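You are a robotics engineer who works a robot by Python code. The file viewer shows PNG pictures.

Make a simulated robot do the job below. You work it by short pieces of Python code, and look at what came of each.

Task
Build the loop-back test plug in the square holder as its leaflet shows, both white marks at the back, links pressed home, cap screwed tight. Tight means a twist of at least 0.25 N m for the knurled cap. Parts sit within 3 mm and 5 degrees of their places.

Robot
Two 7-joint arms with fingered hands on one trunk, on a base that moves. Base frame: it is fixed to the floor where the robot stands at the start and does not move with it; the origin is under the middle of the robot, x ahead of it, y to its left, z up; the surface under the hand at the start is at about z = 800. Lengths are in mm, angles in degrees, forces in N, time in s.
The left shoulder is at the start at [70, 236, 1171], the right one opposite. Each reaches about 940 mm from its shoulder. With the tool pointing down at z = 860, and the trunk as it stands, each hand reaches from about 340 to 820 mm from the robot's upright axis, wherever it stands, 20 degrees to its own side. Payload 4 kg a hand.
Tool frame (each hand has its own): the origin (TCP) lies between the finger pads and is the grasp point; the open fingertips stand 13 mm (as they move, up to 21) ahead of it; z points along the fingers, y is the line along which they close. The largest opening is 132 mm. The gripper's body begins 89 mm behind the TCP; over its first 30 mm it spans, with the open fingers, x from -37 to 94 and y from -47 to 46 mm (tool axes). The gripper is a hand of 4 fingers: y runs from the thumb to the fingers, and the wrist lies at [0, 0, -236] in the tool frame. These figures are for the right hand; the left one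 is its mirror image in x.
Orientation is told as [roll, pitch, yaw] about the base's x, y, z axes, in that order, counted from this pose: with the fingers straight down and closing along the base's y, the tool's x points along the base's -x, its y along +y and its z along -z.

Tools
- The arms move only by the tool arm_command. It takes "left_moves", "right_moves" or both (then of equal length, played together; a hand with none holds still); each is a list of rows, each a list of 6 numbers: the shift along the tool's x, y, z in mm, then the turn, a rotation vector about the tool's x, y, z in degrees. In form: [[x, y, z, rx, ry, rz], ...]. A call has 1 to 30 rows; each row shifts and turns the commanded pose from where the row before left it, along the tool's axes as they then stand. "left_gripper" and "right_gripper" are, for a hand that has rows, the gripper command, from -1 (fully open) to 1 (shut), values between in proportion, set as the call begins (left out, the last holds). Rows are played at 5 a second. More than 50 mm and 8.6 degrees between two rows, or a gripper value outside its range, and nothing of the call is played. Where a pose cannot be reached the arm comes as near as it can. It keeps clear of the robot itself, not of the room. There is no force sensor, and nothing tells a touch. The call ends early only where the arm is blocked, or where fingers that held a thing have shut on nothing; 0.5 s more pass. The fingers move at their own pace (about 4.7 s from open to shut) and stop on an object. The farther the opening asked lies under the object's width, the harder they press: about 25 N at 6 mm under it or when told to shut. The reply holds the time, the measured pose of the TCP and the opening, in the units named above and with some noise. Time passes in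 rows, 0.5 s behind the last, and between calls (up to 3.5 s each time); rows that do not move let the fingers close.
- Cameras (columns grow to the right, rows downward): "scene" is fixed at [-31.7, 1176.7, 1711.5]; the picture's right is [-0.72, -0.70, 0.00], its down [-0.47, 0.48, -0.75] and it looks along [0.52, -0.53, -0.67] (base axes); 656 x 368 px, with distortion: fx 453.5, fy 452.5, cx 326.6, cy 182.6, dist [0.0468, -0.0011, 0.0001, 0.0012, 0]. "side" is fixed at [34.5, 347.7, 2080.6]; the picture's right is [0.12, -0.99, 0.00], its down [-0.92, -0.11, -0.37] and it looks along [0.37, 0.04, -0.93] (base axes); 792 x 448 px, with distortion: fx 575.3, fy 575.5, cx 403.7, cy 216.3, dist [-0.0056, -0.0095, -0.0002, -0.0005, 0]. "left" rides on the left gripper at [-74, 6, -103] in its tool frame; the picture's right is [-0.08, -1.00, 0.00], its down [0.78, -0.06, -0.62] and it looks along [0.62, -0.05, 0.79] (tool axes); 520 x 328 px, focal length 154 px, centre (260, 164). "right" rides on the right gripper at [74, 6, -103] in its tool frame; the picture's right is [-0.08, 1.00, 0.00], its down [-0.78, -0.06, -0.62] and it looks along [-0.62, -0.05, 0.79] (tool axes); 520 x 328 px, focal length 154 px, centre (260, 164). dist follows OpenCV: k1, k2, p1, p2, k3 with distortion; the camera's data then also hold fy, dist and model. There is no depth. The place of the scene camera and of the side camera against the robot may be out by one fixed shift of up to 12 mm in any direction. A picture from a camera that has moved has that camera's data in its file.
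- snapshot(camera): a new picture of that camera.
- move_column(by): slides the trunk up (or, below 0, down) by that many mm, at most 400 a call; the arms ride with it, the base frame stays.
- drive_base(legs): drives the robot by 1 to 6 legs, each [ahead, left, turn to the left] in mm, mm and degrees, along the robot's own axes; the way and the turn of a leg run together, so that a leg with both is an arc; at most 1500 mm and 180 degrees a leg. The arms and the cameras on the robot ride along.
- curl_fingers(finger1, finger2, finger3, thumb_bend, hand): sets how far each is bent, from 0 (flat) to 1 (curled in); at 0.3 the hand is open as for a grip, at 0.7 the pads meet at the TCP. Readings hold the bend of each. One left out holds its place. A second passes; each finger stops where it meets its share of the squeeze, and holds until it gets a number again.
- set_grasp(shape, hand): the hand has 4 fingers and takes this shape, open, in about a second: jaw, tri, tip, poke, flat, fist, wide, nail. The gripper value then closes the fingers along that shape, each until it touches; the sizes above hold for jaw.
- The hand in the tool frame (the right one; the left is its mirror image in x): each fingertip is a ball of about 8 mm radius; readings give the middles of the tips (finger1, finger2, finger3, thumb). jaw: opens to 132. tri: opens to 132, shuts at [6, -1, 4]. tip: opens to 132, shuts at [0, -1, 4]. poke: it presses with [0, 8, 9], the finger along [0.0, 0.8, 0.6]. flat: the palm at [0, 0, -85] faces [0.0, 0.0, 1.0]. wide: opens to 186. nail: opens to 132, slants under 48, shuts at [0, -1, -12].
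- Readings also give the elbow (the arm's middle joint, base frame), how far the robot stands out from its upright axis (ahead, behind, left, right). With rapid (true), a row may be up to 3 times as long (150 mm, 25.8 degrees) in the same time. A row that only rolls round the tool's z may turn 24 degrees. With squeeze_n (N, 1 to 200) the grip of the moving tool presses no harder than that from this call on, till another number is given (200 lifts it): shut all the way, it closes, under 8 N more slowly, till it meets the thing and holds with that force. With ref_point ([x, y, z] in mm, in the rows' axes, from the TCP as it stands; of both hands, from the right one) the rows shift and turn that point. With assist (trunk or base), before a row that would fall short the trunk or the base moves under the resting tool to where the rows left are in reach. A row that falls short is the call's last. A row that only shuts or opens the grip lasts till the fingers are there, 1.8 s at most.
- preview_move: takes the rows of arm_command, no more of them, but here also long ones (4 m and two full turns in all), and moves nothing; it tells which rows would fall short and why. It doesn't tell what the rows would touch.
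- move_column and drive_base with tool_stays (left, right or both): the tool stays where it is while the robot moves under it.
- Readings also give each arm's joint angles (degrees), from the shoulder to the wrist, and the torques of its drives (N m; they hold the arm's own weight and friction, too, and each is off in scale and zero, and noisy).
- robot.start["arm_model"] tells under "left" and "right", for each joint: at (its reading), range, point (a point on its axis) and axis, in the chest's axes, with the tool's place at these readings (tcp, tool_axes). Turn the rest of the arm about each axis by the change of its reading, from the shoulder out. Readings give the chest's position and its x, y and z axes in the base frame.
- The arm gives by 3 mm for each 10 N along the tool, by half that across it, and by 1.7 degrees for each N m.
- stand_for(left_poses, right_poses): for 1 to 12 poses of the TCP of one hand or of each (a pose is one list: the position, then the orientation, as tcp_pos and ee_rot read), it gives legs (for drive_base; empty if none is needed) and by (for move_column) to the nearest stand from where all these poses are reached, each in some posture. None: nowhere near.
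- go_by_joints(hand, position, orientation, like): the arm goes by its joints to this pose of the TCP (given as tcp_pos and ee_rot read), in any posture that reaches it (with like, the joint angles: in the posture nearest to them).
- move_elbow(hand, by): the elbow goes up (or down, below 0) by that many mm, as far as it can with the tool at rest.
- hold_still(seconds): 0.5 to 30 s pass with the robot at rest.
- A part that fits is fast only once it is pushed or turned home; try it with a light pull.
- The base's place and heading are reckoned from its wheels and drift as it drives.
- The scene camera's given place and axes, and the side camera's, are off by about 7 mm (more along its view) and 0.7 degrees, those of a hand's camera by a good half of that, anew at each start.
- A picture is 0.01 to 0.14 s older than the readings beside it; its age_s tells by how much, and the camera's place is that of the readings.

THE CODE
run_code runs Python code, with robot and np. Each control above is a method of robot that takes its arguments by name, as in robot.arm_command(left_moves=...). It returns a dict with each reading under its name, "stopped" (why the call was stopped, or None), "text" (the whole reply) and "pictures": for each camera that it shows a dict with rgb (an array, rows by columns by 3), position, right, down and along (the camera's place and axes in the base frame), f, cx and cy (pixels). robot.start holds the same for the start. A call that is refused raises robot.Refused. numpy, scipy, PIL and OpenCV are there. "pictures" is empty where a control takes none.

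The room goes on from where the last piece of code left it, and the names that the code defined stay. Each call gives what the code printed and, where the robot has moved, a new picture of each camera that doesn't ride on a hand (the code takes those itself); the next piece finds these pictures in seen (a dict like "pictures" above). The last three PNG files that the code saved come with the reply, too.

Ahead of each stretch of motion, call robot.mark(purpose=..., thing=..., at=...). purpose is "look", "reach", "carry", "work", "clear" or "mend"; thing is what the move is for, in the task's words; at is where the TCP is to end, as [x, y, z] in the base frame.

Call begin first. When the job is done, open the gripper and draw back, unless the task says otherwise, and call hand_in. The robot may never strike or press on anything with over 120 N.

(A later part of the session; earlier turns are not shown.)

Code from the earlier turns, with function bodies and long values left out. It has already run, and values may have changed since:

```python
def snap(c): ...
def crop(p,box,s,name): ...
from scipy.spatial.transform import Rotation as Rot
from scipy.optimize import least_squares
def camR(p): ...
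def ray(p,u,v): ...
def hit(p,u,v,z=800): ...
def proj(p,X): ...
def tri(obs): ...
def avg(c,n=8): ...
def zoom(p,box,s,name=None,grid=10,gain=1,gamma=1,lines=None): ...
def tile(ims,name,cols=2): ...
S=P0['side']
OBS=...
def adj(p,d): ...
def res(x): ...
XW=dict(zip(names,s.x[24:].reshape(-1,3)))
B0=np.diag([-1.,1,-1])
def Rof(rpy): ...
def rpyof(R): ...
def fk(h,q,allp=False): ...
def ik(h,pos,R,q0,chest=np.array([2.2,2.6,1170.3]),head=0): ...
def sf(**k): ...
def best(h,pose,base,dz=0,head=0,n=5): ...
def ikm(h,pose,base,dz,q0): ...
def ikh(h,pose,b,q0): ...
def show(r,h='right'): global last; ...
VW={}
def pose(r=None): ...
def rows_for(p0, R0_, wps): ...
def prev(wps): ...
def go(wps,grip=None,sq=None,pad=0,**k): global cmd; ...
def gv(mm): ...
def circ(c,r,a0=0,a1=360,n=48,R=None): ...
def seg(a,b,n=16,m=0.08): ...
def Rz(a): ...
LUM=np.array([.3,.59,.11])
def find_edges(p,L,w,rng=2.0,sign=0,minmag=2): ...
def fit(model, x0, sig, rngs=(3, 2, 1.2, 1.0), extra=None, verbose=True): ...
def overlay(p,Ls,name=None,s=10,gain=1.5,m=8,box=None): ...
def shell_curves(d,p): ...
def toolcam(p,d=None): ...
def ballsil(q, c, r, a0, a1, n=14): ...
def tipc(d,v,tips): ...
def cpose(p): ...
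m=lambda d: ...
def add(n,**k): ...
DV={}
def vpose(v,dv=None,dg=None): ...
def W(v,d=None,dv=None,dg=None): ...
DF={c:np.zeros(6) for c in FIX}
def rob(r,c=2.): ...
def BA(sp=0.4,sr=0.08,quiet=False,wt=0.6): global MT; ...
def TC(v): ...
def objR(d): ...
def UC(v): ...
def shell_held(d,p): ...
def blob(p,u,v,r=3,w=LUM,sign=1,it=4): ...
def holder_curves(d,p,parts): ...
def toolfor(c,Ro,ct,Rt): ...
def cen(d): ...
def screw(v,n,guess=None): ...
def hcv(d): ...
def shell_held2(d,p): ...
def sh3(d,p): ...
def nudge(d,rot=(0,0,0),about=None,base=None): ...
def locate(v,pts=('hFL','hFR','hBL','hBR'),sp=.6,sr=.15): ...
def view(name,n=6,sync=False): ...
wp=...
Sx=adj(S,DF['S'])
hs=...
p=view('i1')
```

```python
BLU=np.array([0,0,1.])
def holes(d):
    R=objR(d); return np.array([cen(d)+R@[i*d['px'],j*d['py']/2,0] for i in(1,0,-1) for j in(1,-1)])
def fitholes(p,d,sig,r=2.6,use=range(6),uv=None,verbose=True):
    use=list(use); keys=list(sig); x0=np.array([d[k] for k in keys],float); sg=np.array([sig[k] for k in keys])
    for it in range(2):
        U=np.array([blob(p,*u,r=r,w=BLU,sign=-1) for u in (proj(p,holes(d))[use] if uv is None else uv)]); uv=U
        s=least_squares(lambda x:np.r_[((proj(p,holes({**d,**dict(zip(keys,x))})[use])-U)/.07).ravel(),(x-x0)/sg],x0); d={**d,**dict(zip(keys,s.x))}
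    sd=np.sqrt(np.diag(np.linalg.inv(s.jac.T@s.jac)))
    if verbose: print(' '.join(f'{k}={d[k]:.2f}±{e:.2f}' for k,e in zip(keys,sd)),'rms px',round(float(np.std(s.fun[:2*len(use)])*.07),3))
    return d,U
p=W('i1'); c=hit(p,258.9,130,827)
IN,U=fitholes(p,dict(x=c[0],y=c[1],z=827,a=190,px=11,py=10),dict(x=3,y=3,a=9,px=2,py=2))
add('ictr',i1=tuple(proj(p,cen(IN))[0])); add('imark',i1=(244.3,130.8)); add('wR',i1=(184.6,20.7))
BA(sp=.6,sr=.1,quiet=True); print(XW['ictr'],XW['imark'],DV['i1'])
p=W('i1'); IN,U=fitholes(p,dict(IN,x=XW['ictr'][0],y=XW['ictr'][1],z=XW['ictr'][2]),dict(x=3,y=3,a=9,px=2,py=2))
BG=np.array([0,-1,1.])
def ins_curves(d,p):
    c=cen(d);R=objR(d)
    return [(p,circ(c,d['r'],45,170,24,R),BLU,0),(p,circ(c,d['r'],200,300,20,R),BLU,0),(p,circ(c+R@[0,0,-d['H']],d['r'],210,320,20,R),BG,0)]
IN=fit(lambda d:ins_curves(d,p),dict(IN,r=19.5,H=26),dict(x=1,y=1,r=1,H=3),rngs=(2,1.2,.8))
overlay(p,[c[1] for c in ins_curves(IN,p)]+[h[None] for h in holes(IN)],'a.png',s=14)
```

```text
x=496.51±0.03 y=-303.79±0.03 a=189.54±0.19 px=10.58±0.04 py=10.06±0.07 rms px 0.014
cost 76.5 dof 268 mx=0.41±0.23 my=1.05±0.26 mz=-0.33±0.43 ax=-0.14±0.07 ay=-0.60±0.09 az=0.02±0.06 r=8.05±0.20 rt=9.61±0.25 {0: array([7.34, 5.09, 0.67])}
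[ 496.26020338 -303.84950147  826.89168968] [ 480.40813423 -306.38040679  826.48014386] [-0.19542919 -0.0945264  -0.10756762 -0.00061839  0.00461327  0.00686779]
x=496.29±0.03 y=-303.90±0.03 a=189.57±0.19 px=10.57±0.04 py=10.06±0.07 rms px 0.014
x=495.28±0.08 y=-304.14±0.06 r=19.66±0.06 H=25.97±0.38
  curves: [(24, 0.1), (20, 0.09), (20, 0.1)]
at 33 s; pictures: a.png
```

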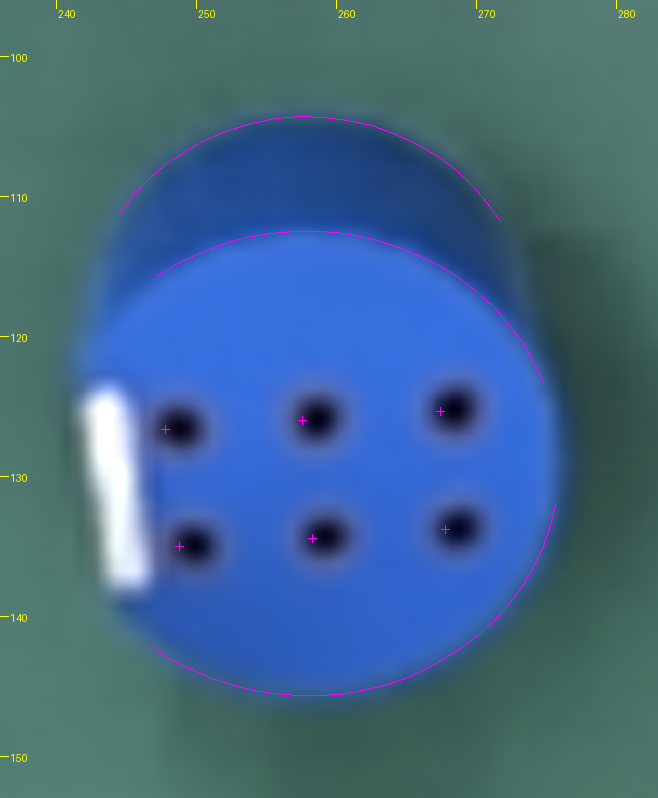

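```python
def holes(d):
    R=objR(d); return np.array([cen(d)+R@[i*d['px']+d['off'],j*d['py']/2,0] for i in(1,0,-1) for j in(1,-1)])
IN,U=fitholes(p,dict(IN,px=10.5,py=10,off=-1),dict(x=3,y=3,z=3,a=9))
cmd=list(vpose('i1'))
g=holes(IN).mean(0); print(g)
go([([g[0],g[1],850],[0,0,-80.4],16),([g[0],g[1],823.5],[0,0,-80.4],10)])
p=view('i2')
I2,U=fitholes(UC('i2'),dict(IN,x=0,y=-1,z=4,a=270),dict(x=3,y=3,z=3,a=9),r=3.6)
I2b=fit(lambda d:ins_curves(d,UC('i2')),I2,dict(x=1,y=1,r=1,H=3),rngs=(2,1.2,.8))
zoom(p,(190,95,330,195),9,'b.png',grid=5,gain=1.5)
```

```text
x=495.25±0.04 y=-303.58±0.24 z=827.88±0.48 a=189.57±0.19 rms px 0.015
[ 496.23885826 -303.41759738  827.87833229]
t 35.1 stop None | pos [497.4, -303.3, 823.7] rot [0.1, -0.1, -80.6] gap 61.9 
 q [61.6, 94.2, -128.0, 40.9, -34.9, 45.6, 77.3] tq [-0.6, 13.59, 2.24, -6.96, 0.01, -0.04, -0.26] 
 tips [[23.1, 38.3, 5.3], [-0.5, 39.5, 4.6], [-22.9, 38.8, 5.4], [0.1, -40.9, 3.0]] bend [0.51, 0.51, 0.51, 0.51] chest [38.6, 447.7, 1270.0]
 err [1.2 0.1 0.2] [-0.08 -0.12 -0.2 ]
i2 tcp [ 496.07 -302.72  824.03] [ 3.000e-02 -7.000e-02 -8.063e+01] | minus cmd [-0.17  0.7   0.53] [-0.06 -0.04 -0.23]
x=1.05±0.18 y=-0.35±0.03 z=3.41±0.25 a=270.26±0.16 rms px 0.021
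x=1.16±0.05 y=-0.42±0.06 r=19.51±0.04 H=26.31±0.21
  curves: [(24, 0.09), (20, 0.05), (20, 0.1)]
at 35 s; pictures: scene, side, b.png
```

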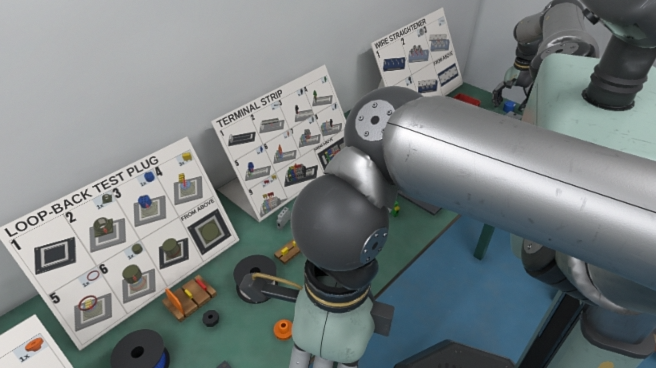

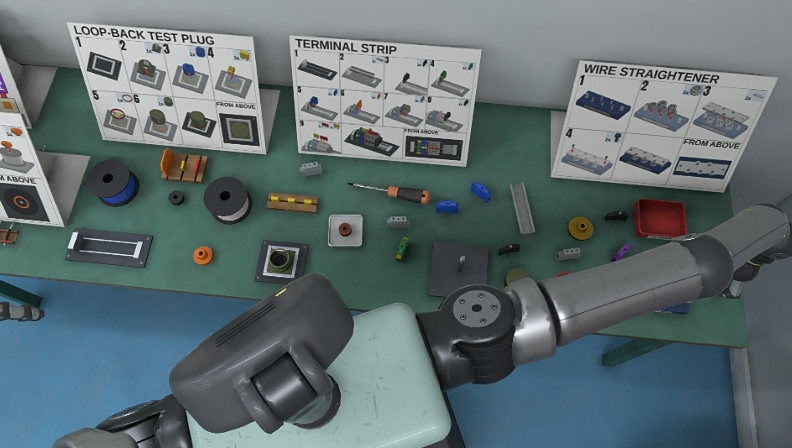

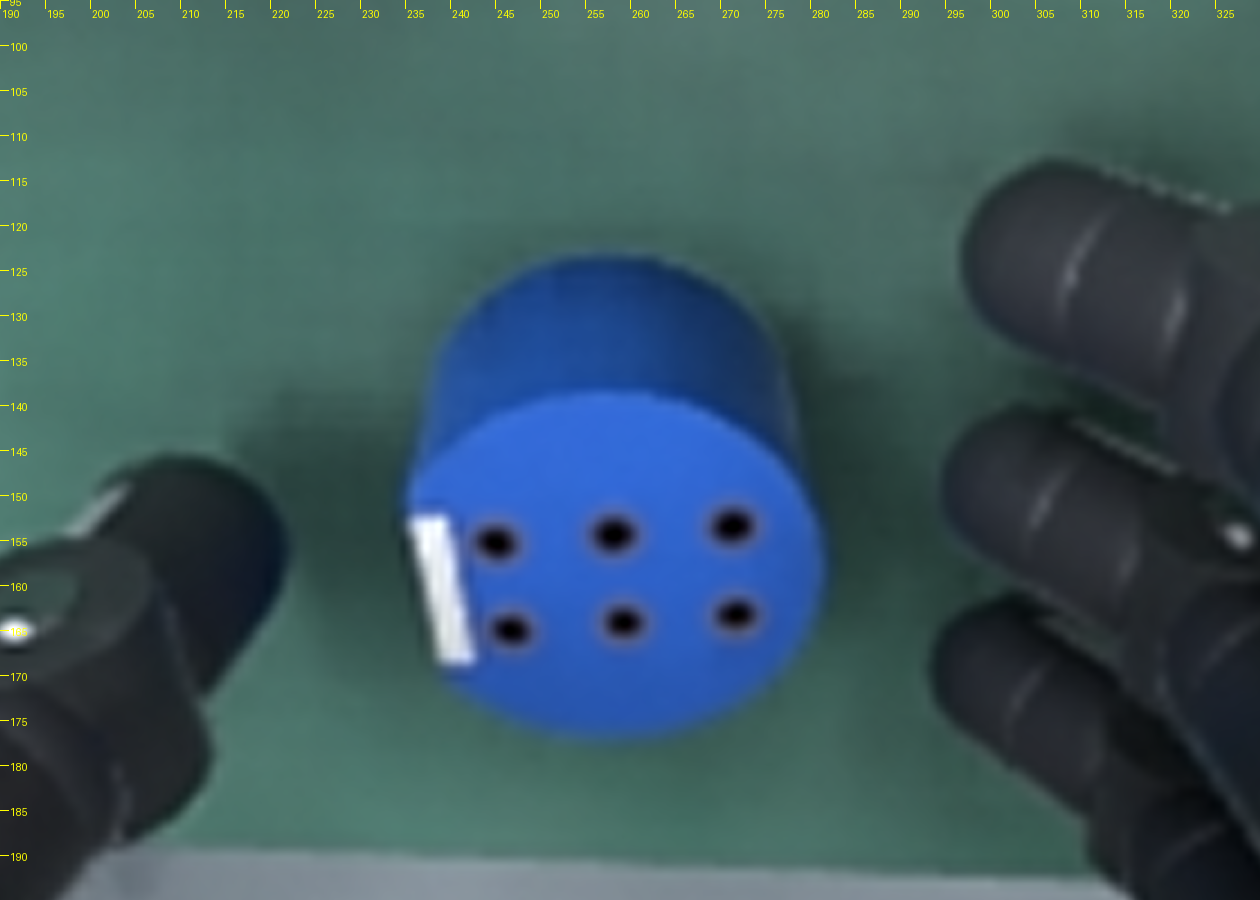

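```python
def ut(d): return (cmd[1]@B0)@np.array(d,float)
go([(*nudge(ut([1.0,.7,-.8])),5)],grip=1,sq=8,pad=8)
p=view('i3')
I3,U=fitholes(UC('i3'),I2,dict(x=3,y=3,z=3,a=9),r=3.6)
robot.mark(purpose='carry',thing='blue insert',at=[407,684,850])
go([(*nudge([0,0,25]),10),([503,-290,890],[0,0,-78],22)])
p=view('i4')
I4,U=fitholes(UC('i4'),I3,dict(x=3,y=3,z=3,a=9),r=3.6)
tile([zoom(VW[v],(190,95,330,195),7,grid=5,gain=1.5) for v in('i3','i4')],'a.png',1)
wp=[([562,50,900],[0,0,-22],45),([562,300,900],[0,0,22],45),([500,500,900],[0,0,60],45),([412,675,895],[0,0,90],40),([407,684,885],[0,0,91.3],15)]
prev(wp)
```

```text
t 37.4 stop None | pos [496.6, -303.1, 823.3] rot [0.0, -0.1, -80.7] gap 25.3 
 q [61.6, 94.0, -128.5, 40.7, -34.3, 45.8, 77.8] tq [-0.87, 12.16, 2.43, -6.97, -0.02, 0.06, -0.02] 
 tips [[22.5, 11.4, 4.3], [-0.5, 24.1, 6.0], [-23.4, 11.8, 6.4], [0.0, -27.9, 3.7]] bend [0.68, 0.6, 0.67, 0.59] chest [38.5, 447.9, 1270.0]
 err [-0.5  1.2  0.6] [-0.1  -0.02 -0.3 ]
i3 tcp [ 495.78 -302.62  823.97] [-2.00e-02 -7.00e-02 -8.07e+01] | minus cmd [-1.32  1.67  1.27] [-0.07  0.01 -0.3 ]
x=1.02±0.18 y=-2.20±0.03 z=3.90±0.24 a=269.83±0.16 rms px 0.025
t 39.2 stop None | pos [501.6, -288.3, 889.5] rot [0.0, -0.2, -78.5] gap 23.6 
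 q [58.2, 100.6, -100.6, 43.2, -62.3, 33.3, 55.0] tq [-0.71, 13.33, 5.13, -5.36, 0.04, 0.11, -0.08] 
 tips [[23.9, 6.2, 4.6], [0.2, 23.3, 4.7], [-23.4, 11.1, 5.3], [-0.2, -26.3, 3.6]] bend [0.7, 0.61, 0.68, 0.59] chest [38.5, 447.7, 1270.0]
 err [-1.4  1.7 -0.5] [-0.2  -0.04 -0.5 ]
i4 tcp [ 500.98 -288.17  890.21] [ 1.000e-02 -1.800e-01 -7.846e+01] | minus cmd [-2.02  1.83  0.21] [-0.18 -0.05 -0.46]
x=0.84±0.18 y=-2.67±0.03 z=4.26±0.24 a=269.57±0.16 rms px 0.045
25 rows: every row is in reach
right fingertips at the last pose, as now bent (base frame): [[404.0, 663.0, 877.0], [388.0, 685.0, 877.0], [400.0, 709.0, 877.0], [438.0, 686.0, 879.0]]
at 39 s; pictures: scene, side, a.png
```

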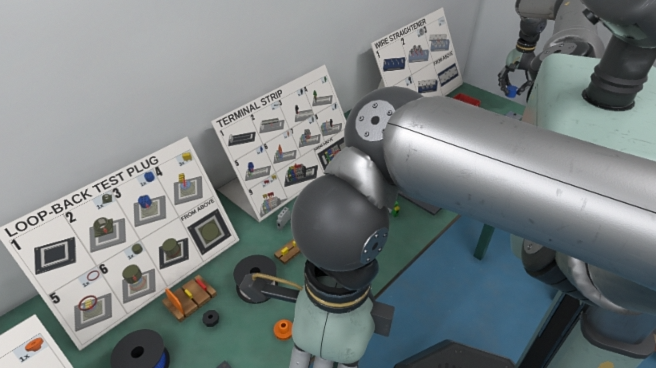

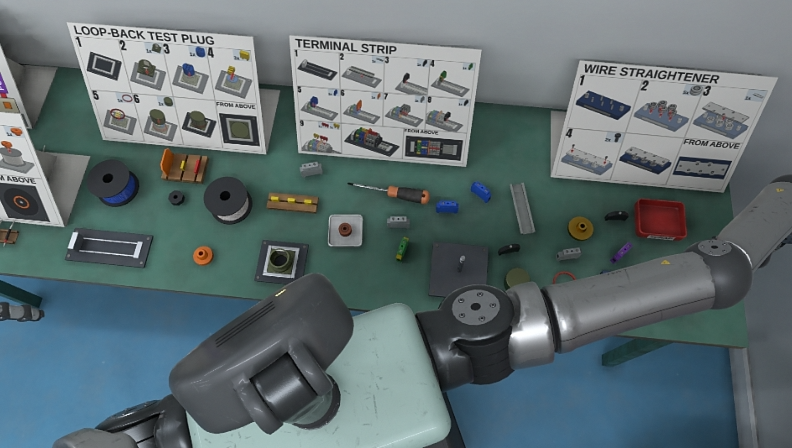

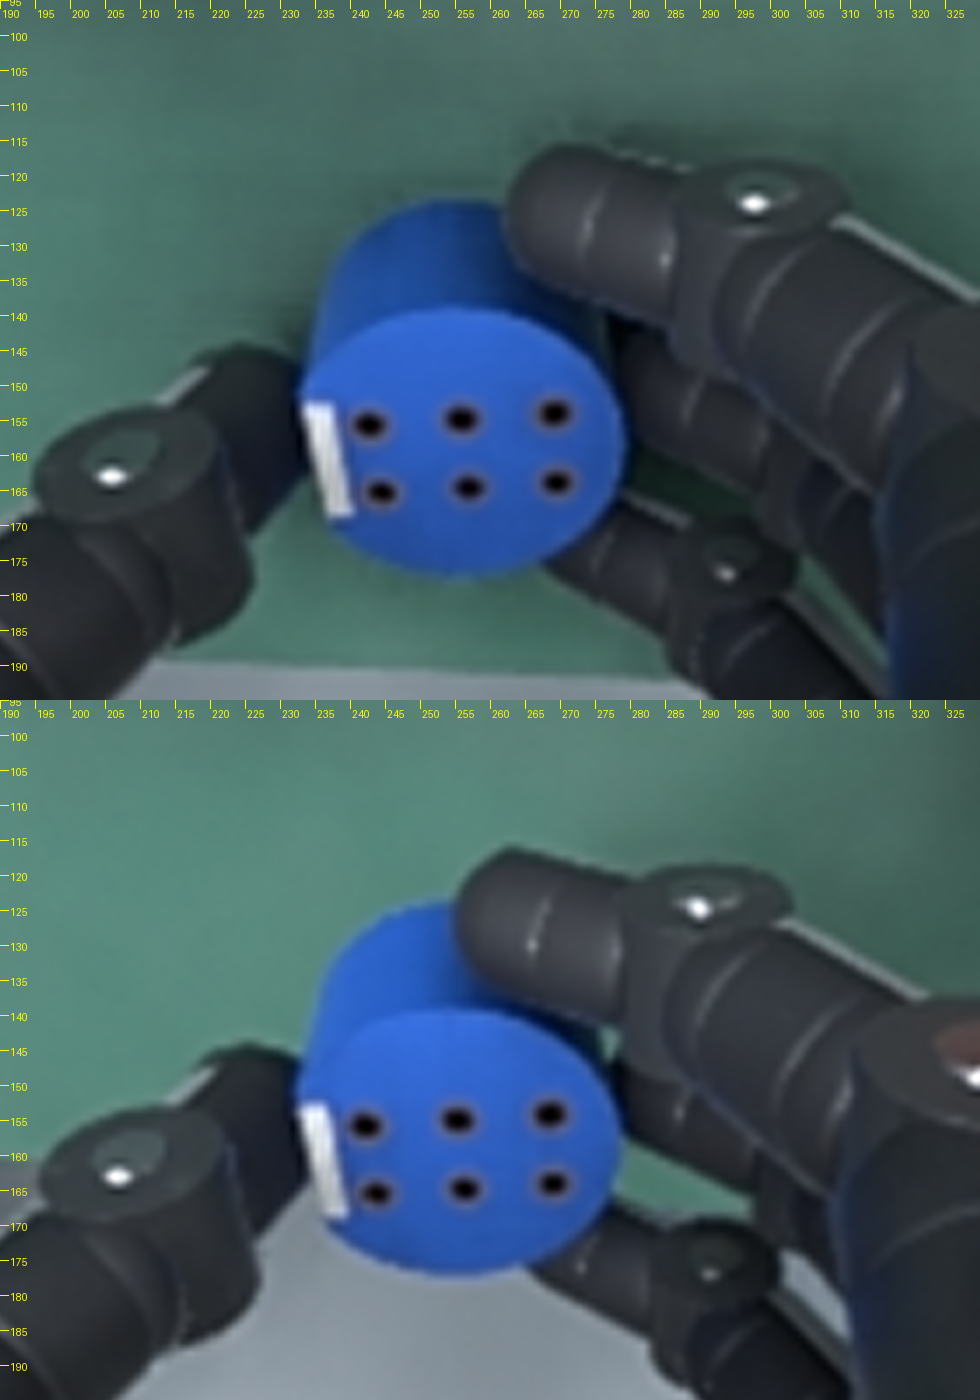

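```python
cmd=list(vpose('i4'))
wp=[([562,50,900],[0,0,-22],45),([562,300,900],[0,0,22],45),([500,500,900],[0,0,60],45),([410,672,897],[0,0,90],40),([404.7,683.3,888],[0,0,91.7],10)]
go(wp)
p=view('j1')
zoom(p,(0,0,520,328),3,'a.png',grid=20,gain=1.3)
zoom(p,(180,45,340,195),8,'b.png',grid=5,gain=1.5)
```

```text
t 45.4 stop None | pos [403.9, 683.3, 888.4] rot [0.0, -0.2, 91.7] gap 23.6 
 q [98.4, 1.2, -111.9, 99.7, -67.1, 4.4, 32.1] tq [12.3, 1.63, 11.12, -0.42, 0.11, -0.01, -0.08] 
 tips [[23.9, 6.2, 4.6], [0.2, 23.3, 4.7], [-23.4, 11.1, 5.3], [-0.2, -26.3, 3.6]] bend [0.7, 0.61, 0.69, 0.59] chest [40.2, 451.1, 1270.6]
 err [-0.8  0.   0.4] [0.2  0.01 0.  ]
j1 tcp [403.39 683.11 888.77] [-6.000e-02 -1.500e-01  9.171e+01] | minus cmd [-1.31 -0.19  0.77] [ 0.15 -0.05  0.01]
at 45 s; pictures: scene, side, a.png, b.png
```

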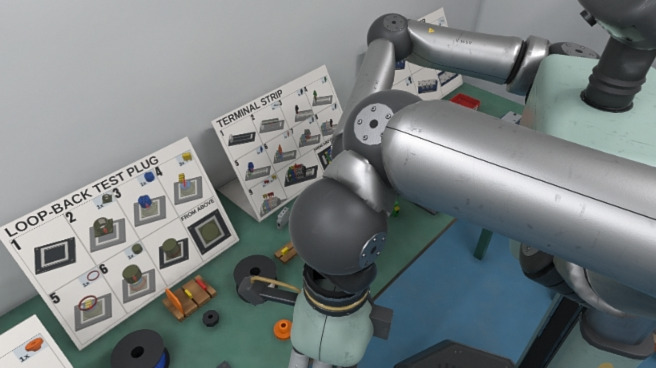

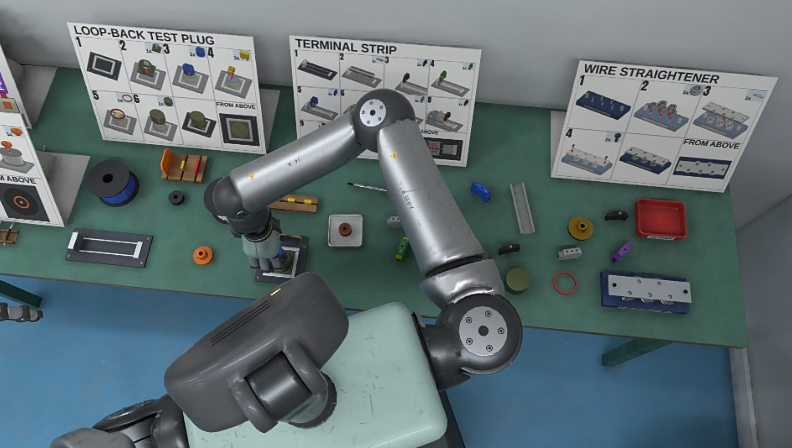

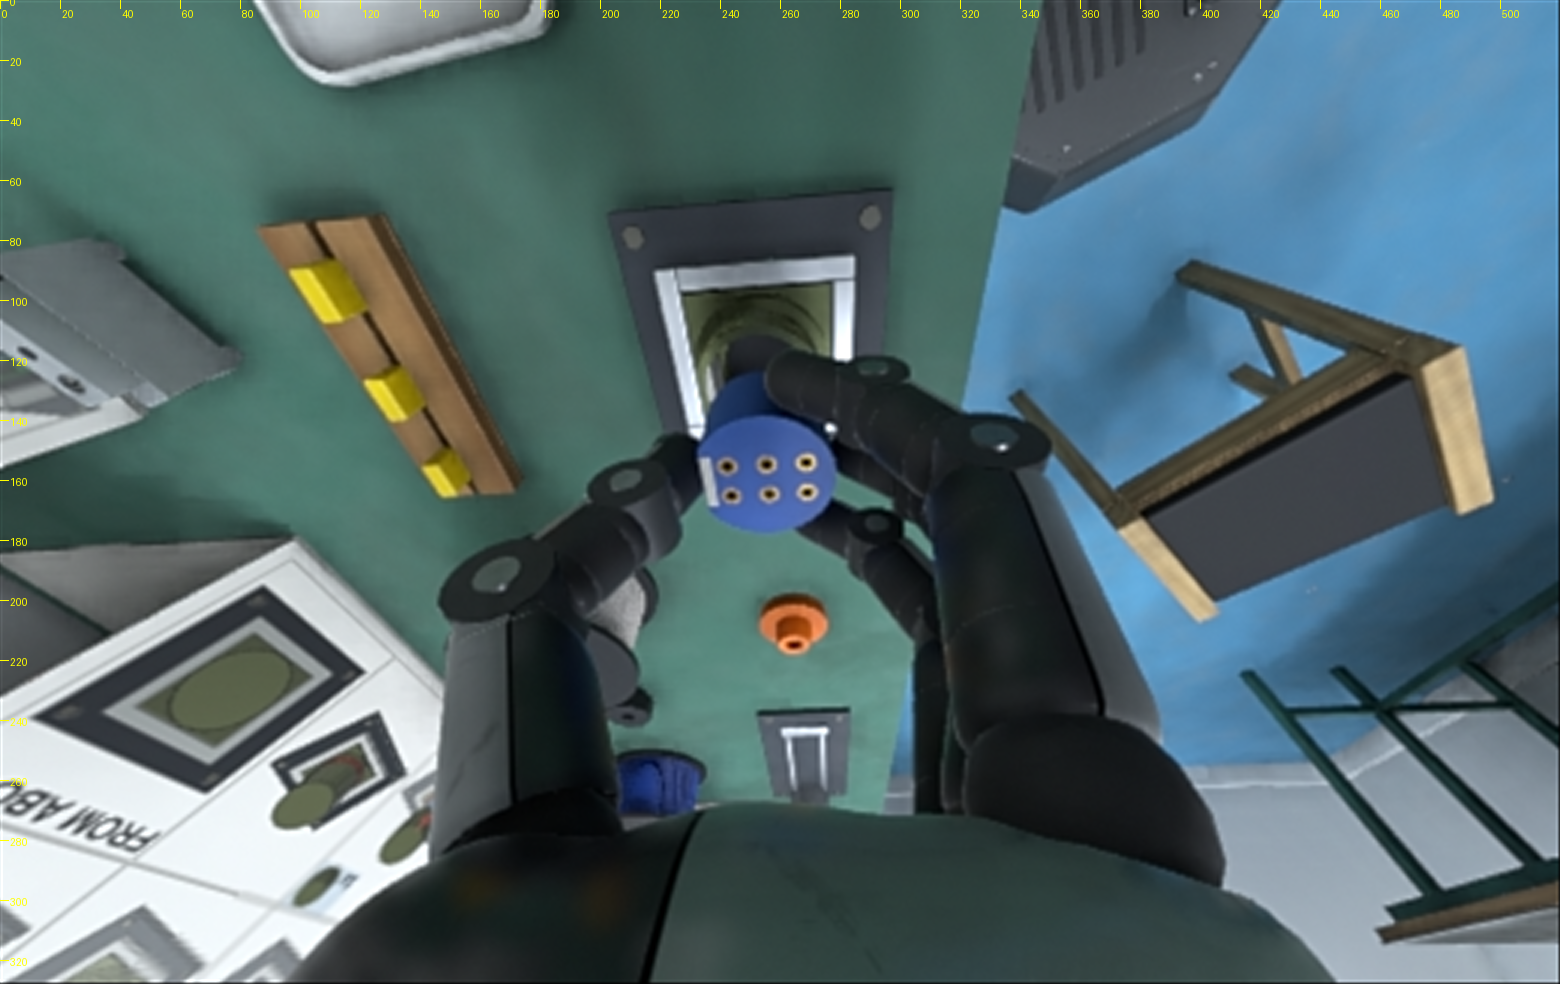

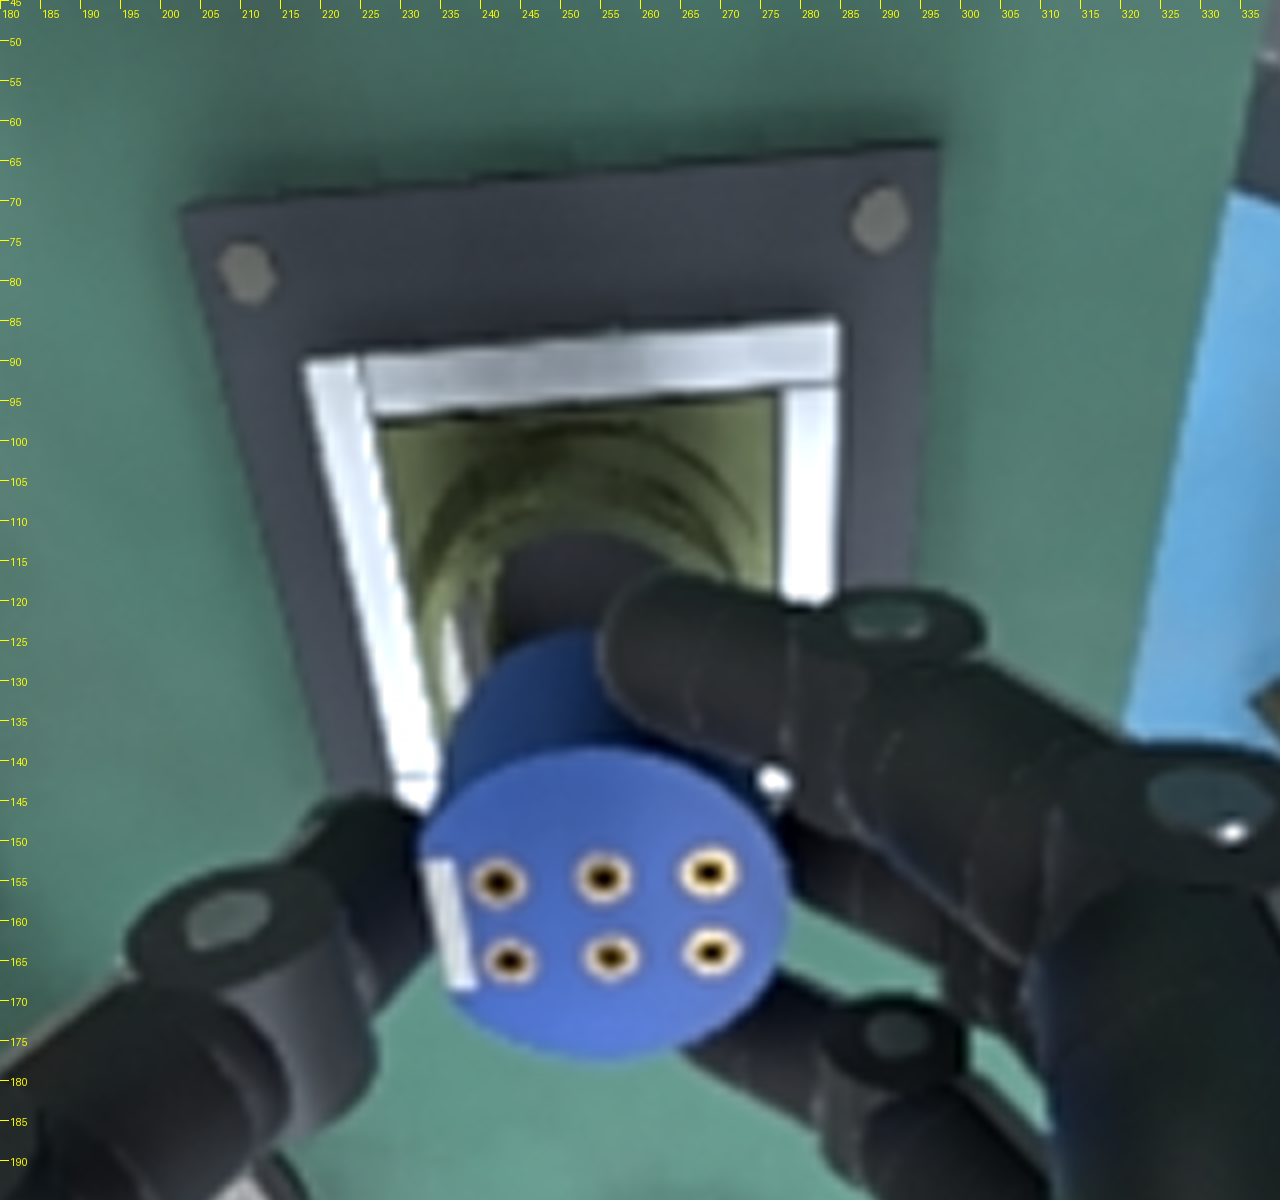

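```python
locate('j1',('hFR','hBR'),sr=.06)
BA(sp=.6,sr=.06); print({n:XW[n].round(2) for n in ['hFL','hFR','hBL','hBR']})
hc=np.mean([XW[n] for n in ['hFL','hFR','hBL','hBR']],0);print(hc)
def seated(d,v):
    p=W(v);c=cen(d);R=Rz(d['a']); ri=d['rm']-d['t'+v];ro=d['rm']+d['t'+v]
    if v=='j1': return [(p,circ(c,ri,255,320,14,R),LUM,0),(p,circ(c,ro,250,300,12,R),LUM,0)]
    return [(p,circ(c,ri,45,315,48,R),LUM,0),(p,circ(c,ro,100,160,14,R),LUM,0),(p,circ(c,ro,245,345,24,R),LUM,0),(p,seg(c+R@[d['fl'],-9,0],c+R@[d['fl'],9,0],10),LUM,0)]
ST=dict(x=hc[0],y=hc[1],z=836.5,a=1.35,rm=21.4,th5=1.7,th6=1.7,tj1=1.7,fl=17)
for vs in (['h5','h6'],['h5','h6','j1']):
    ST=fit(lambda d:sum([seated(d,v) for v in vs],[]),ST,dict(x=1,y=1,z=2,a=2,rm=.5,th5=.3,th6=.3,tj1=.3,fl=1),rngs=(1.5,1,.8))
tile([overlay(W(v),[c[1] for c in seated(ST,v)],s=9) for v in('h5','h6','j1')],'a.png')
J1,U=fitholes(UC('j1'),I4,dict(x=3,y=3,z=3,a=9),r=3.6)
def ins_held(d,p):
    c=cen(d);R=objR(d)
    return [(p,circ(c,d['r'],45,170,24,R),BG,0),(p,circ(c,d['r'],200,310,20,R),BLU,0),(p,circ(c+R@[0,0,-d['H']],d['r'],272,325,14,R),BG,0)]
for v,I in (('i2',I2),('i3',I3),('i4',I4),('j1',J1)):
    e=fit(lambda d:ins_held(d,UC(v)),dict(I,r=19.5,H=26.2,tx=0,ty=0),dict(x=1,y=1,r=1,tx=3,ty=3),rngs=(2,1.2,.8))
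```

```text
j1 hFR [290.05  72.48] 3.5 pred [291.2  73.3]
j1 hBR [210.88  79.08] 3.45 pred [212.3  79.9]
j1 hFR [290.06  72.49] 3.5 pred [290.1  72.5]
j1 hBR [210.86  79.11] 3.44 pred [211.   79.1]
j1 dv [-1.22  0.79 -0.24  0.01  0.02  0.  ] cost 3.3 tool [402.17 683.9  888.53] [-4.000e-02 -1.600e-01  9.171e+01] minus cmd [-2.53  0.6   0.53] [ 0.16 -0.03  0.01]
cost 81.0 dof 272 mx=0.40±0.21 my=1.18±0.23 mz=-0.14±0.42 ax=-0.13±0.06 ay=-0.64±0.07 az=0.02±0.05 r=8.03±0.19 rt=9.71±0.23 {0: array([7.09, 4.96, 0.66])}
  v0 [-0.63 -0.54 -0.25 -0.02  0.04  0.03]
  v1b [-0.3  -0.42 -0.56 -0.03 -0.01  0.04]
  v2 [ 0.67 -0.33 -0.05  0.   -0.01 -0.02]
  R0 [ 0.01  0.   -1.29 -0.03  0.02  0.  ]
  h1 [ 0.14  1.47  0.46 -0.04 -0.07 -0.01]
  h2 [-0.33  0.71  0.64 -0.   -0.    0.02]
  h3 [ 0.53 -0.53  0.67 -0.01  0.    0.  ]
  h4 [ 0.88 -0.32 -0.08  0.01 -0.    0.  ]
  h5 [ 0.12 -0.49  0.53 -0.01 -0.   -0.01]
  h6 [-0.11  0.03  0.14 -0.   -0.   -0.  ]
  i1 [-0.2  -0.   -0.16  0.    0.    0.  ]
  j1 [-0.78  0.42 -0.06  0.01  0.01 -0.  ]
   big C hFR [ 0.3 -0.7]
   big v0 stop [-0.2  0.8]
{'hFL': array([364.53, 730.47, 807.87]), 'hFR': array([366.76, 636.9 , 807.6 ]), 'hBL': array([448.17, 732.44, 807.8 ]), 'hBR': array([450.53, 638.96, 807.68])}
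[407.49826774 684.69402576 807.73749713]
x=407.37±0.09 y=685.28±0.12 z=837.24±0.21 a=2.01±0.75 rm=21.09±0.05 th5=1.65±0.03 th6=1.66±0.04 tj1=1.70±0.30 fl=16.37±0.08
  curves: [(48, 0.09), (12, 0.08), (22, 0.15), (10, 0.05), (48, 0.08), (11, 0.17), (20, 0.15), (10, 0.07)]
x=407.64±0.05 y=684.90±0.05 z=836.55±0.08 a=2.09±0.76 rm=21.23±0.03 th5=1.65±0.03 th6=1.67±0.04 tj1=1.55±0.08 fl=16.46±0.08
  curves: [(48, 0.1), (12, 0.06), (22, 0.16), (10, 0.1), (48, 0.09), (12, 0.25), (20, 0.25), (10, 0.05), (11, 0.09), (7, 0.22)]
x=0.81±0.18 y=-2.56±0.03 z=3.89±0.24 a=268.89±0.16 rms px 0.052
x=1.07±0.05 y=-0.24±0.07 r=19.44±0.05 tx=0.10±0.35 ty=0.02±0.22
  curves: [(24, 0.1), (20, 0.08), (14, 0.11)]
x=1.05±0.05 y=-1.96±0.07 r=19.52±0.04 tx=0.38±0.34 ty=0.54±0.20
  curves: [(24, 0.05), (20, 0.1), (14, 0.05)]
x=0.78±0.06 y=-2.35±0.08 r=19.41±0.05 tx=0.40±0.39 ty=0.37±0.22
  curves: [(24, 0.1), (18, 0.11), (14, 0.1)]
x=0.85±0.06 y=-2.42±0.07 r=19.60±0.05 tx=0.59±0.39 ty=-0.41±0.24
  curves: [(24, 0.1), (20, 0.1), (14, 0.35)]
at 45 s; pictures: a.png
```

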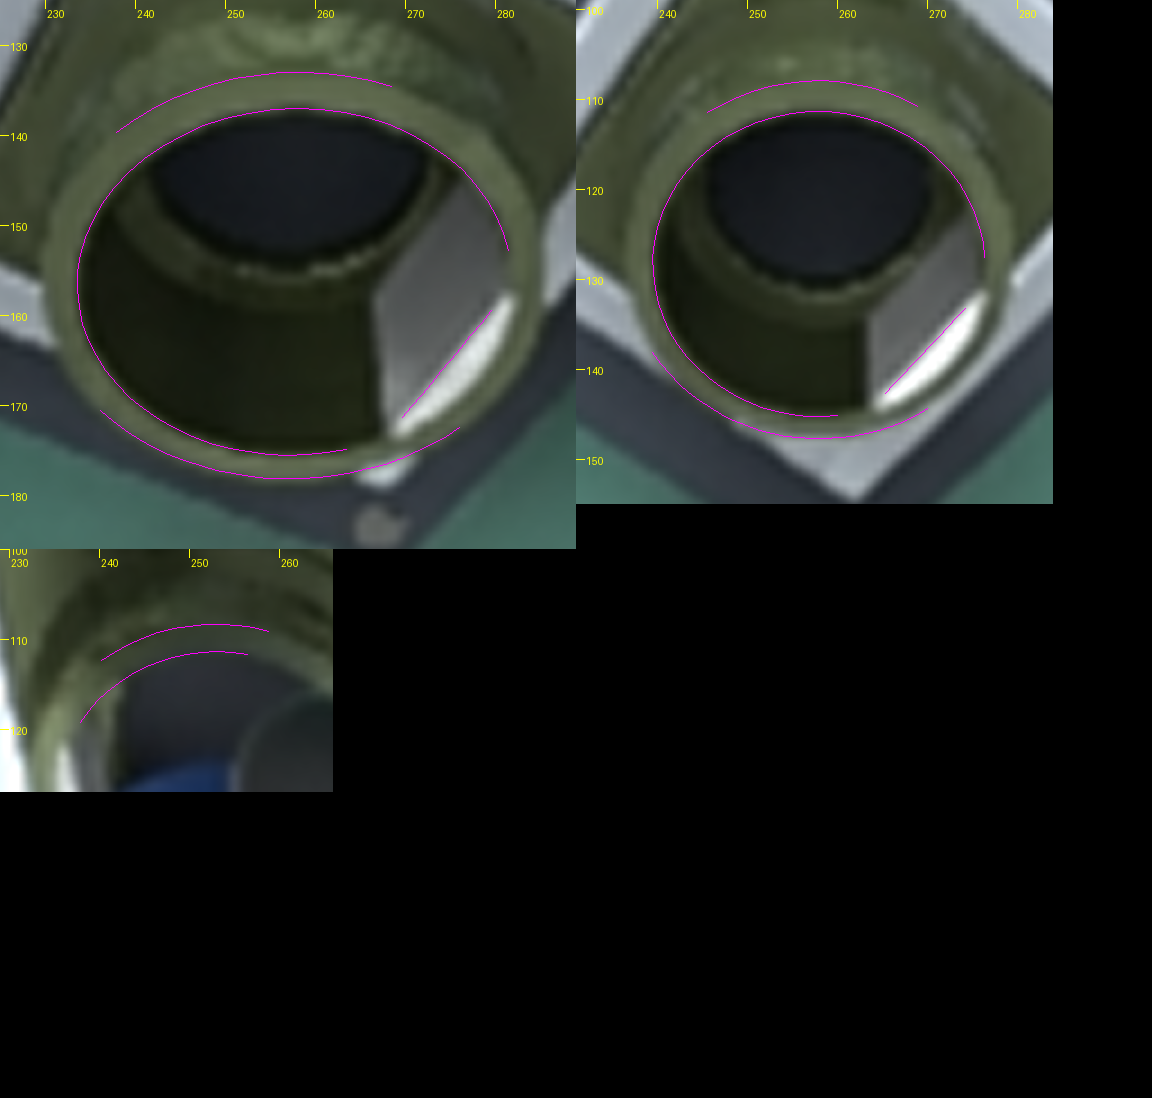

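```python
Ih=dict(J1,x=.8,y=-2.5,z=4.0,a=269.1,tx=.3,ty=.2,H=26.2,r=19.5)
ib=cen(Ih)+objR(Ih)@[0,0,-26.2]
tp,tR=toolfor(ib,objR(Ih),[407.64,684.9,839.2],Rz(1.4)); print(tp,rpyof(tR))
cmd=list(vpose('j1'))
go([(tp+[0,0,12],tR,8),(tp,tR,4)],pad=1)
p=view('j2')
def ins_report(v,pts=('hFR','hBR')):
    t,R=locate(v,pts,sr=.05);Ru=R@B0
    J,U=fitholes(UC(v),dict(J1,tx=0,ty=0),dict(x=3,y=3,z=3,a=9),r=3.6)
    print('holes px mean',U.mean(0).round(2),'bottom',(t+Ru@ib).round(2),'top',(t+Ru@cen(J)).round(2),Rot.from_matrix(Ru@objR(Ih)).as_euler('xyz',degrees=True).round(2))
ins_report('j2')
zoom(W('j2'),(185,60,330,195),9,'b.png',grid=5,gain=1.6,lines=[circ(cen(ST),19.6,250,360,20),circ(cen(ST),22.9,250,360,20)])
```

```text
[405.19452648 684.01513618 861.38419681] [-0.30000122 -0.19999909 92.3005236 ]
t 46.6 stop None | pos [405.2, 682.8, 860.8] rot [-0.2, -0.1, 92.2] gap 23.6 
 q [95.6, 0.5, -114.1, 97.3, -65.4, 2.4, 30.0] tq [12.46, 0.69, 11.28, -0.4, 0.12, 0.01, -0.03] 
 tips [[23.9, 6.2, 4.6], [0.2, 23.3, 4.7], [-23.4, 11.1, 5.3], [-0.2, -26.3, 3.6]] bend [0.7, 0.61, 0.69, 0.59] chest [40.4, 451.1, 1270.6]
 err [ 0.  -1.2 -0.6] [-0.1  0.1 -0.1]
j2 tcp [405.07 682.56 861.18] [-1.400e-01 -3.000e-02  9.223e+01] | minus cmd [-0.12 -1.46 -0.2 ] [-0.17  0.15 -0.08]
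j2 hFR [298.18  77.76] 3.36 pred [298.   79.2]
j2 hBR [207.81  84.34] 3.38 pred [207.1  85.7]
j2 hFR [298.19  77.75] 3.38 pred [298.3  77.8]
j2 hBR [207.81  84.35] 3.41 pred [207.7  84.3]
j2 dv [ 0.39  0.84  1.28 -0.   -0.   -0.01] cost 4.4 tool [405.46 683.4  862.46] [-1.400e-01 -3.000e-02  9.222e+01] minus cmd [ 0.26 -0.61  1.08] [-0.17  0.15 -0.08]
x=0.82±0.18 y=-2.56±0.03 z=3.88±0.24 a=268.89±0.16 rms px 0.054
holes px mean [255.88 159.63] bottom [407.85 684.22 840.27] top [407.97 684.32 866.35] [-0.17  0.15  1.32]
at 47 s; pictures: scene, side, b.png
```

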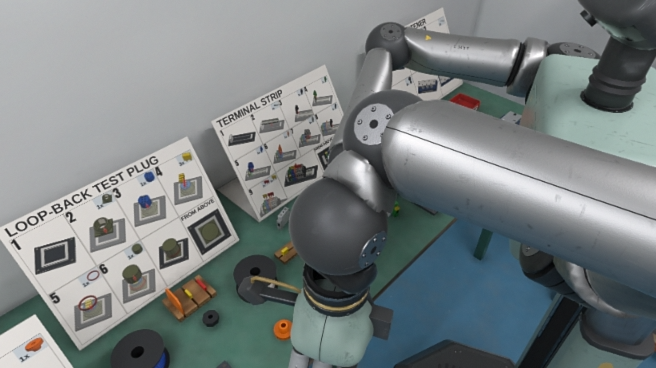

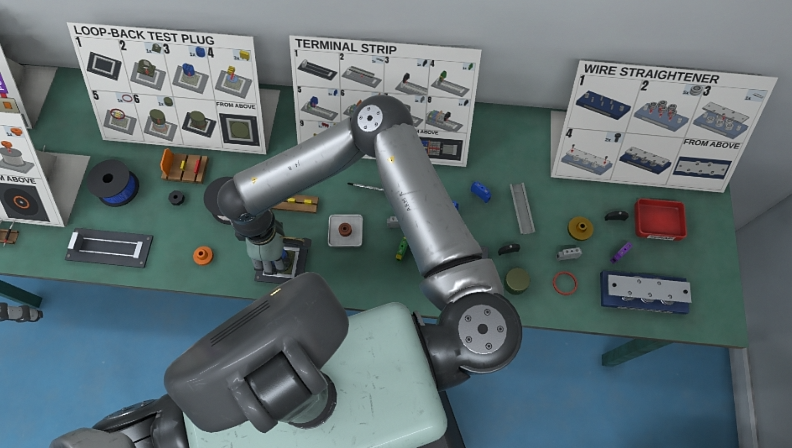

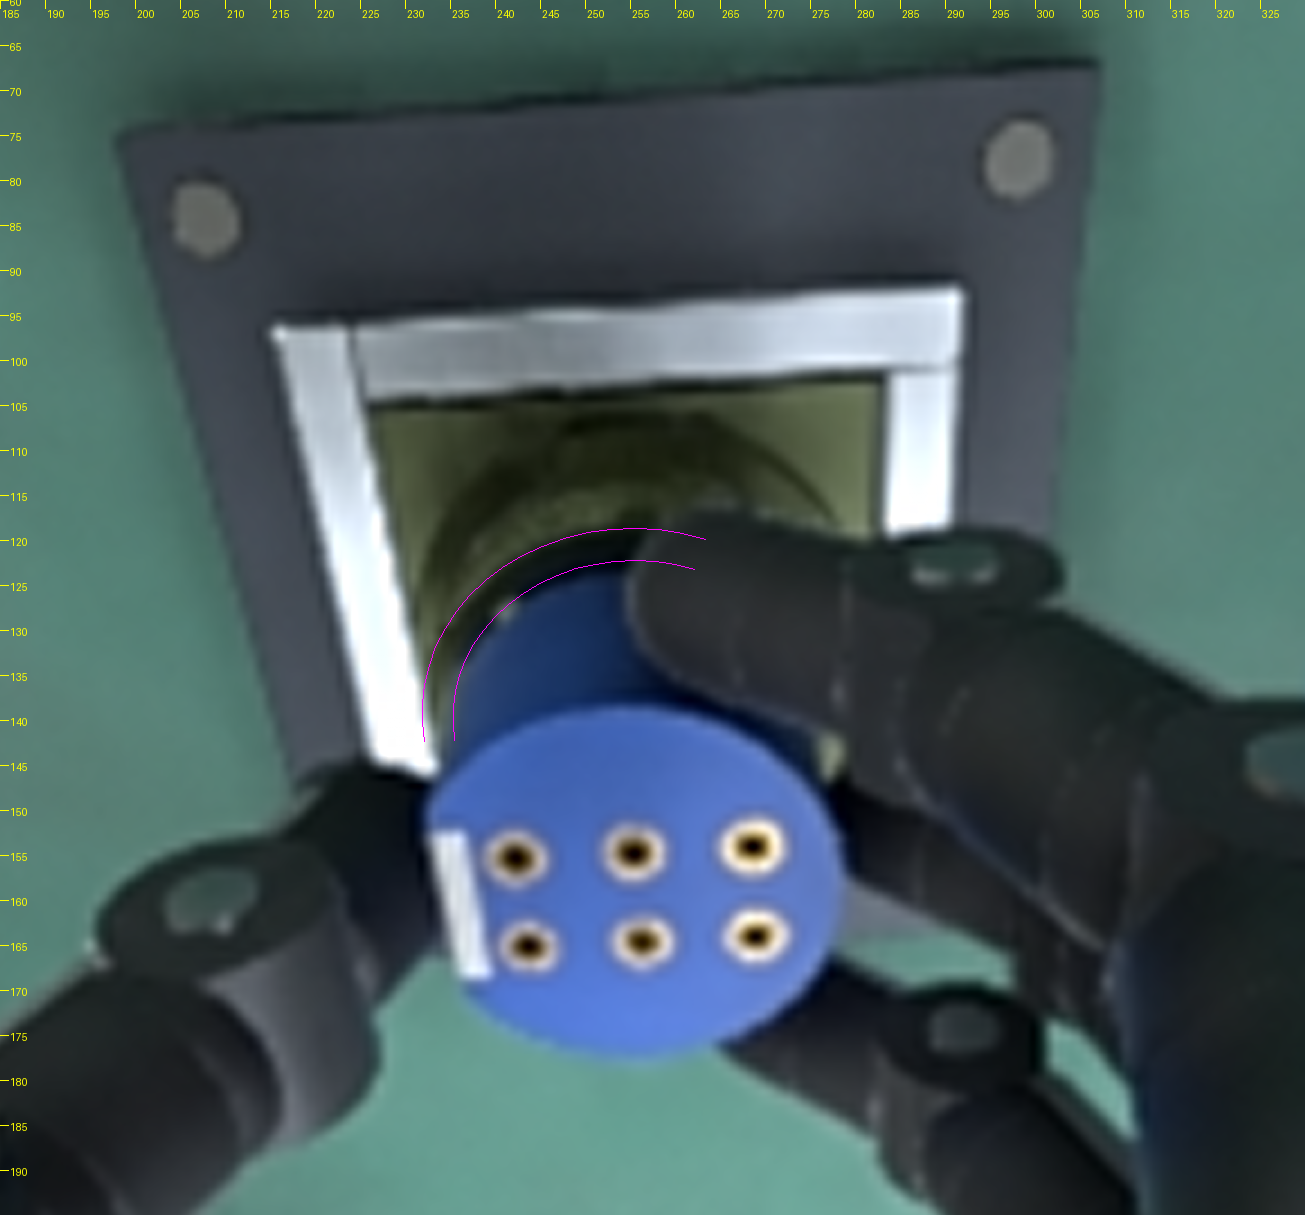

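```python
go([(*nudge([-.2,.65,-2.8]),1.5)],pad=1)
p=view('j3'); ins_report('j3')
```

```text
t 47.4 stop None | pos [405.3, 683.9, 857.2] rot [-0.2, -0.1, 92.2] gap 23.6 
 q [95.3, 0.3, -114.3, 96.9, -65.3, 2.2, 29.8] tq [12.6, -0.11, 11.31, -1.05, 0.15, -0.07, -0.12] 
 tips [[23.9, 6.2, 4.6], [0.2, 23.3, 4.7], [-23.4, 11.1, 5.3], [-0.2, -26.3, 3.6]] bend [0.7, 0.61, 0.69, 0.59] chest [40.3, 451.1, 1270.6]
 err [ 0.3 -0.8 -1.4] [-0.1  0.1 -0.1]
j3 tcp [404.87 683.93 858.14] [-1.700e-01 -7.000e-02  9.219e+01] | minus cmd [-0.13 -0.73 -0.45] [-0.13  0.12 -0.11]
j3 hFR [298.47  77.53] 3.42 pred [298.7  78.1]
j3 hBR [205.78  83.93] 3.37 pred [205.6  84.8]
j3 hFR [298.48  77.53] 3.43 pred [298.5  77.4]
j3 hBR [205.75  83.92] 3.42 pred [205.7  84.1]
j3 dv [-0.06  0.41  0.73 -0.   -0.01  0.03] cost 2.1 tool [404.81 684.35 858.87] [-1.800e-01 -7.000e-02  9.222e+01] minus cmd [-0.18 -0.32  0.28] [-0.13  0.12 -0.08]
x=0.83±0.18 y=-2.56±0.03 z=3.87±0.24 a=268.89±0.16 rms px 0.053
holes px mean [255.88 159.63] bottom [407.21 685.18 836.68] top [407.32 685.26 862.74] [-0.13  0.12  1.32]
at 47 s; pictures: scene, side
```

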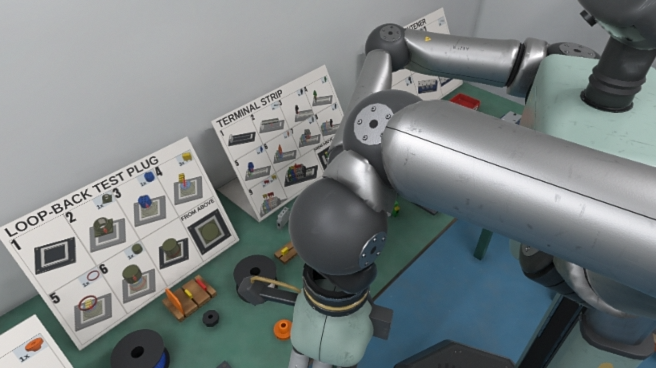

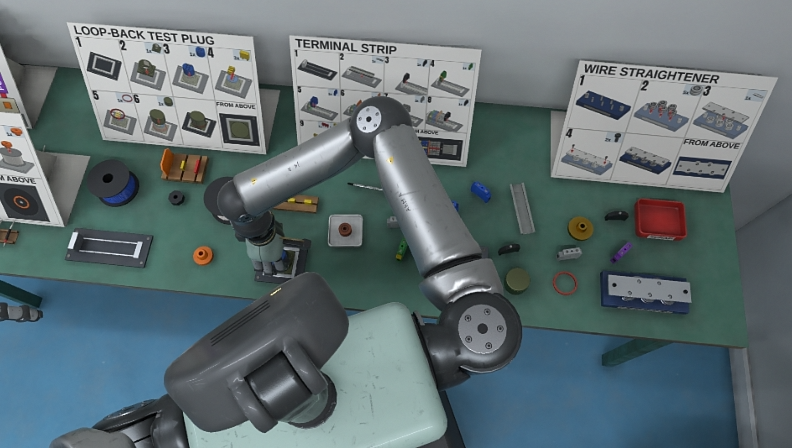

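```python
go([(*nudge([.3,-.15,-.5]),1.5),(*nudge([.3,-.15,-4]),1.2)],pad=1)
p=view('j4'); ins_report('j4')
zoom(W('j4'),(185,60,330,195),9,'b.png',grid=5,gain=1.6)
```

```text
t 48.5 stop None | pos [406.3, 684.1, 853.7] rot [-0.2, -0.1, 92.2] gap 23.6 
 q [94.8, 0.2, -114.6, 96.5, -65.0, 1.8, 29.5] tq [13.06, 0.32, 11.42, -0.62, 0.12, -0.02, -0.03] 
 tips [[23.9, 6.2, 4.6], [0.2, 23.3, 4.7], [-23.4, 11.1, 5.3], [-0.2, -26.3, 3.6]] bend [0.7, 0.61, 0.69, 0.59] chest [40.3, 451.0, 1270.6]
 err [ 1.  -0.4 -0.9] [-0.1  0.1 -0.1]
j4 tcp [405.12 683.89 853.14] [-1.400e-01 -8.000e-02  9.223e+01] | minus cmd [-0.17 -0.63 -1.44] [-0.13  0.15 -0.07]
j4 hFR [300.62  78.69] 3.38 pred [300.1  79.3]
j4 hBR [205.63  85.47] 3.43 pred [204.4  86.1]
j4 hFR [300.62  78.69] 3.41 pred [300.7  78.7]
j4 hBR [205.65  85.47] 3.46 pred [205.5  85.5]
j4 dv [ 0.73  0.19  1.23 -0.01 -0.01  0.  ] cost 3.5 tool [405.85 684.08 854.37] [-1.500e-01 -7.000e-02  9.223e+01] minus cmd [ 0.55 -0.44 -0.22] [-0.13  0.15 -0.07]
x=0.85±0.18 y=-2.56±0.03 z=3.84±0.24 a=268.89±0.16 rms px 0.05
holes px mean [255.88 159.63] bottom [408.24 684.91 832.17] top [408.36 685.01 858.22] [-0.13  0.15  1.33]
at 49 s; pictures: scene, side, b.png
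```

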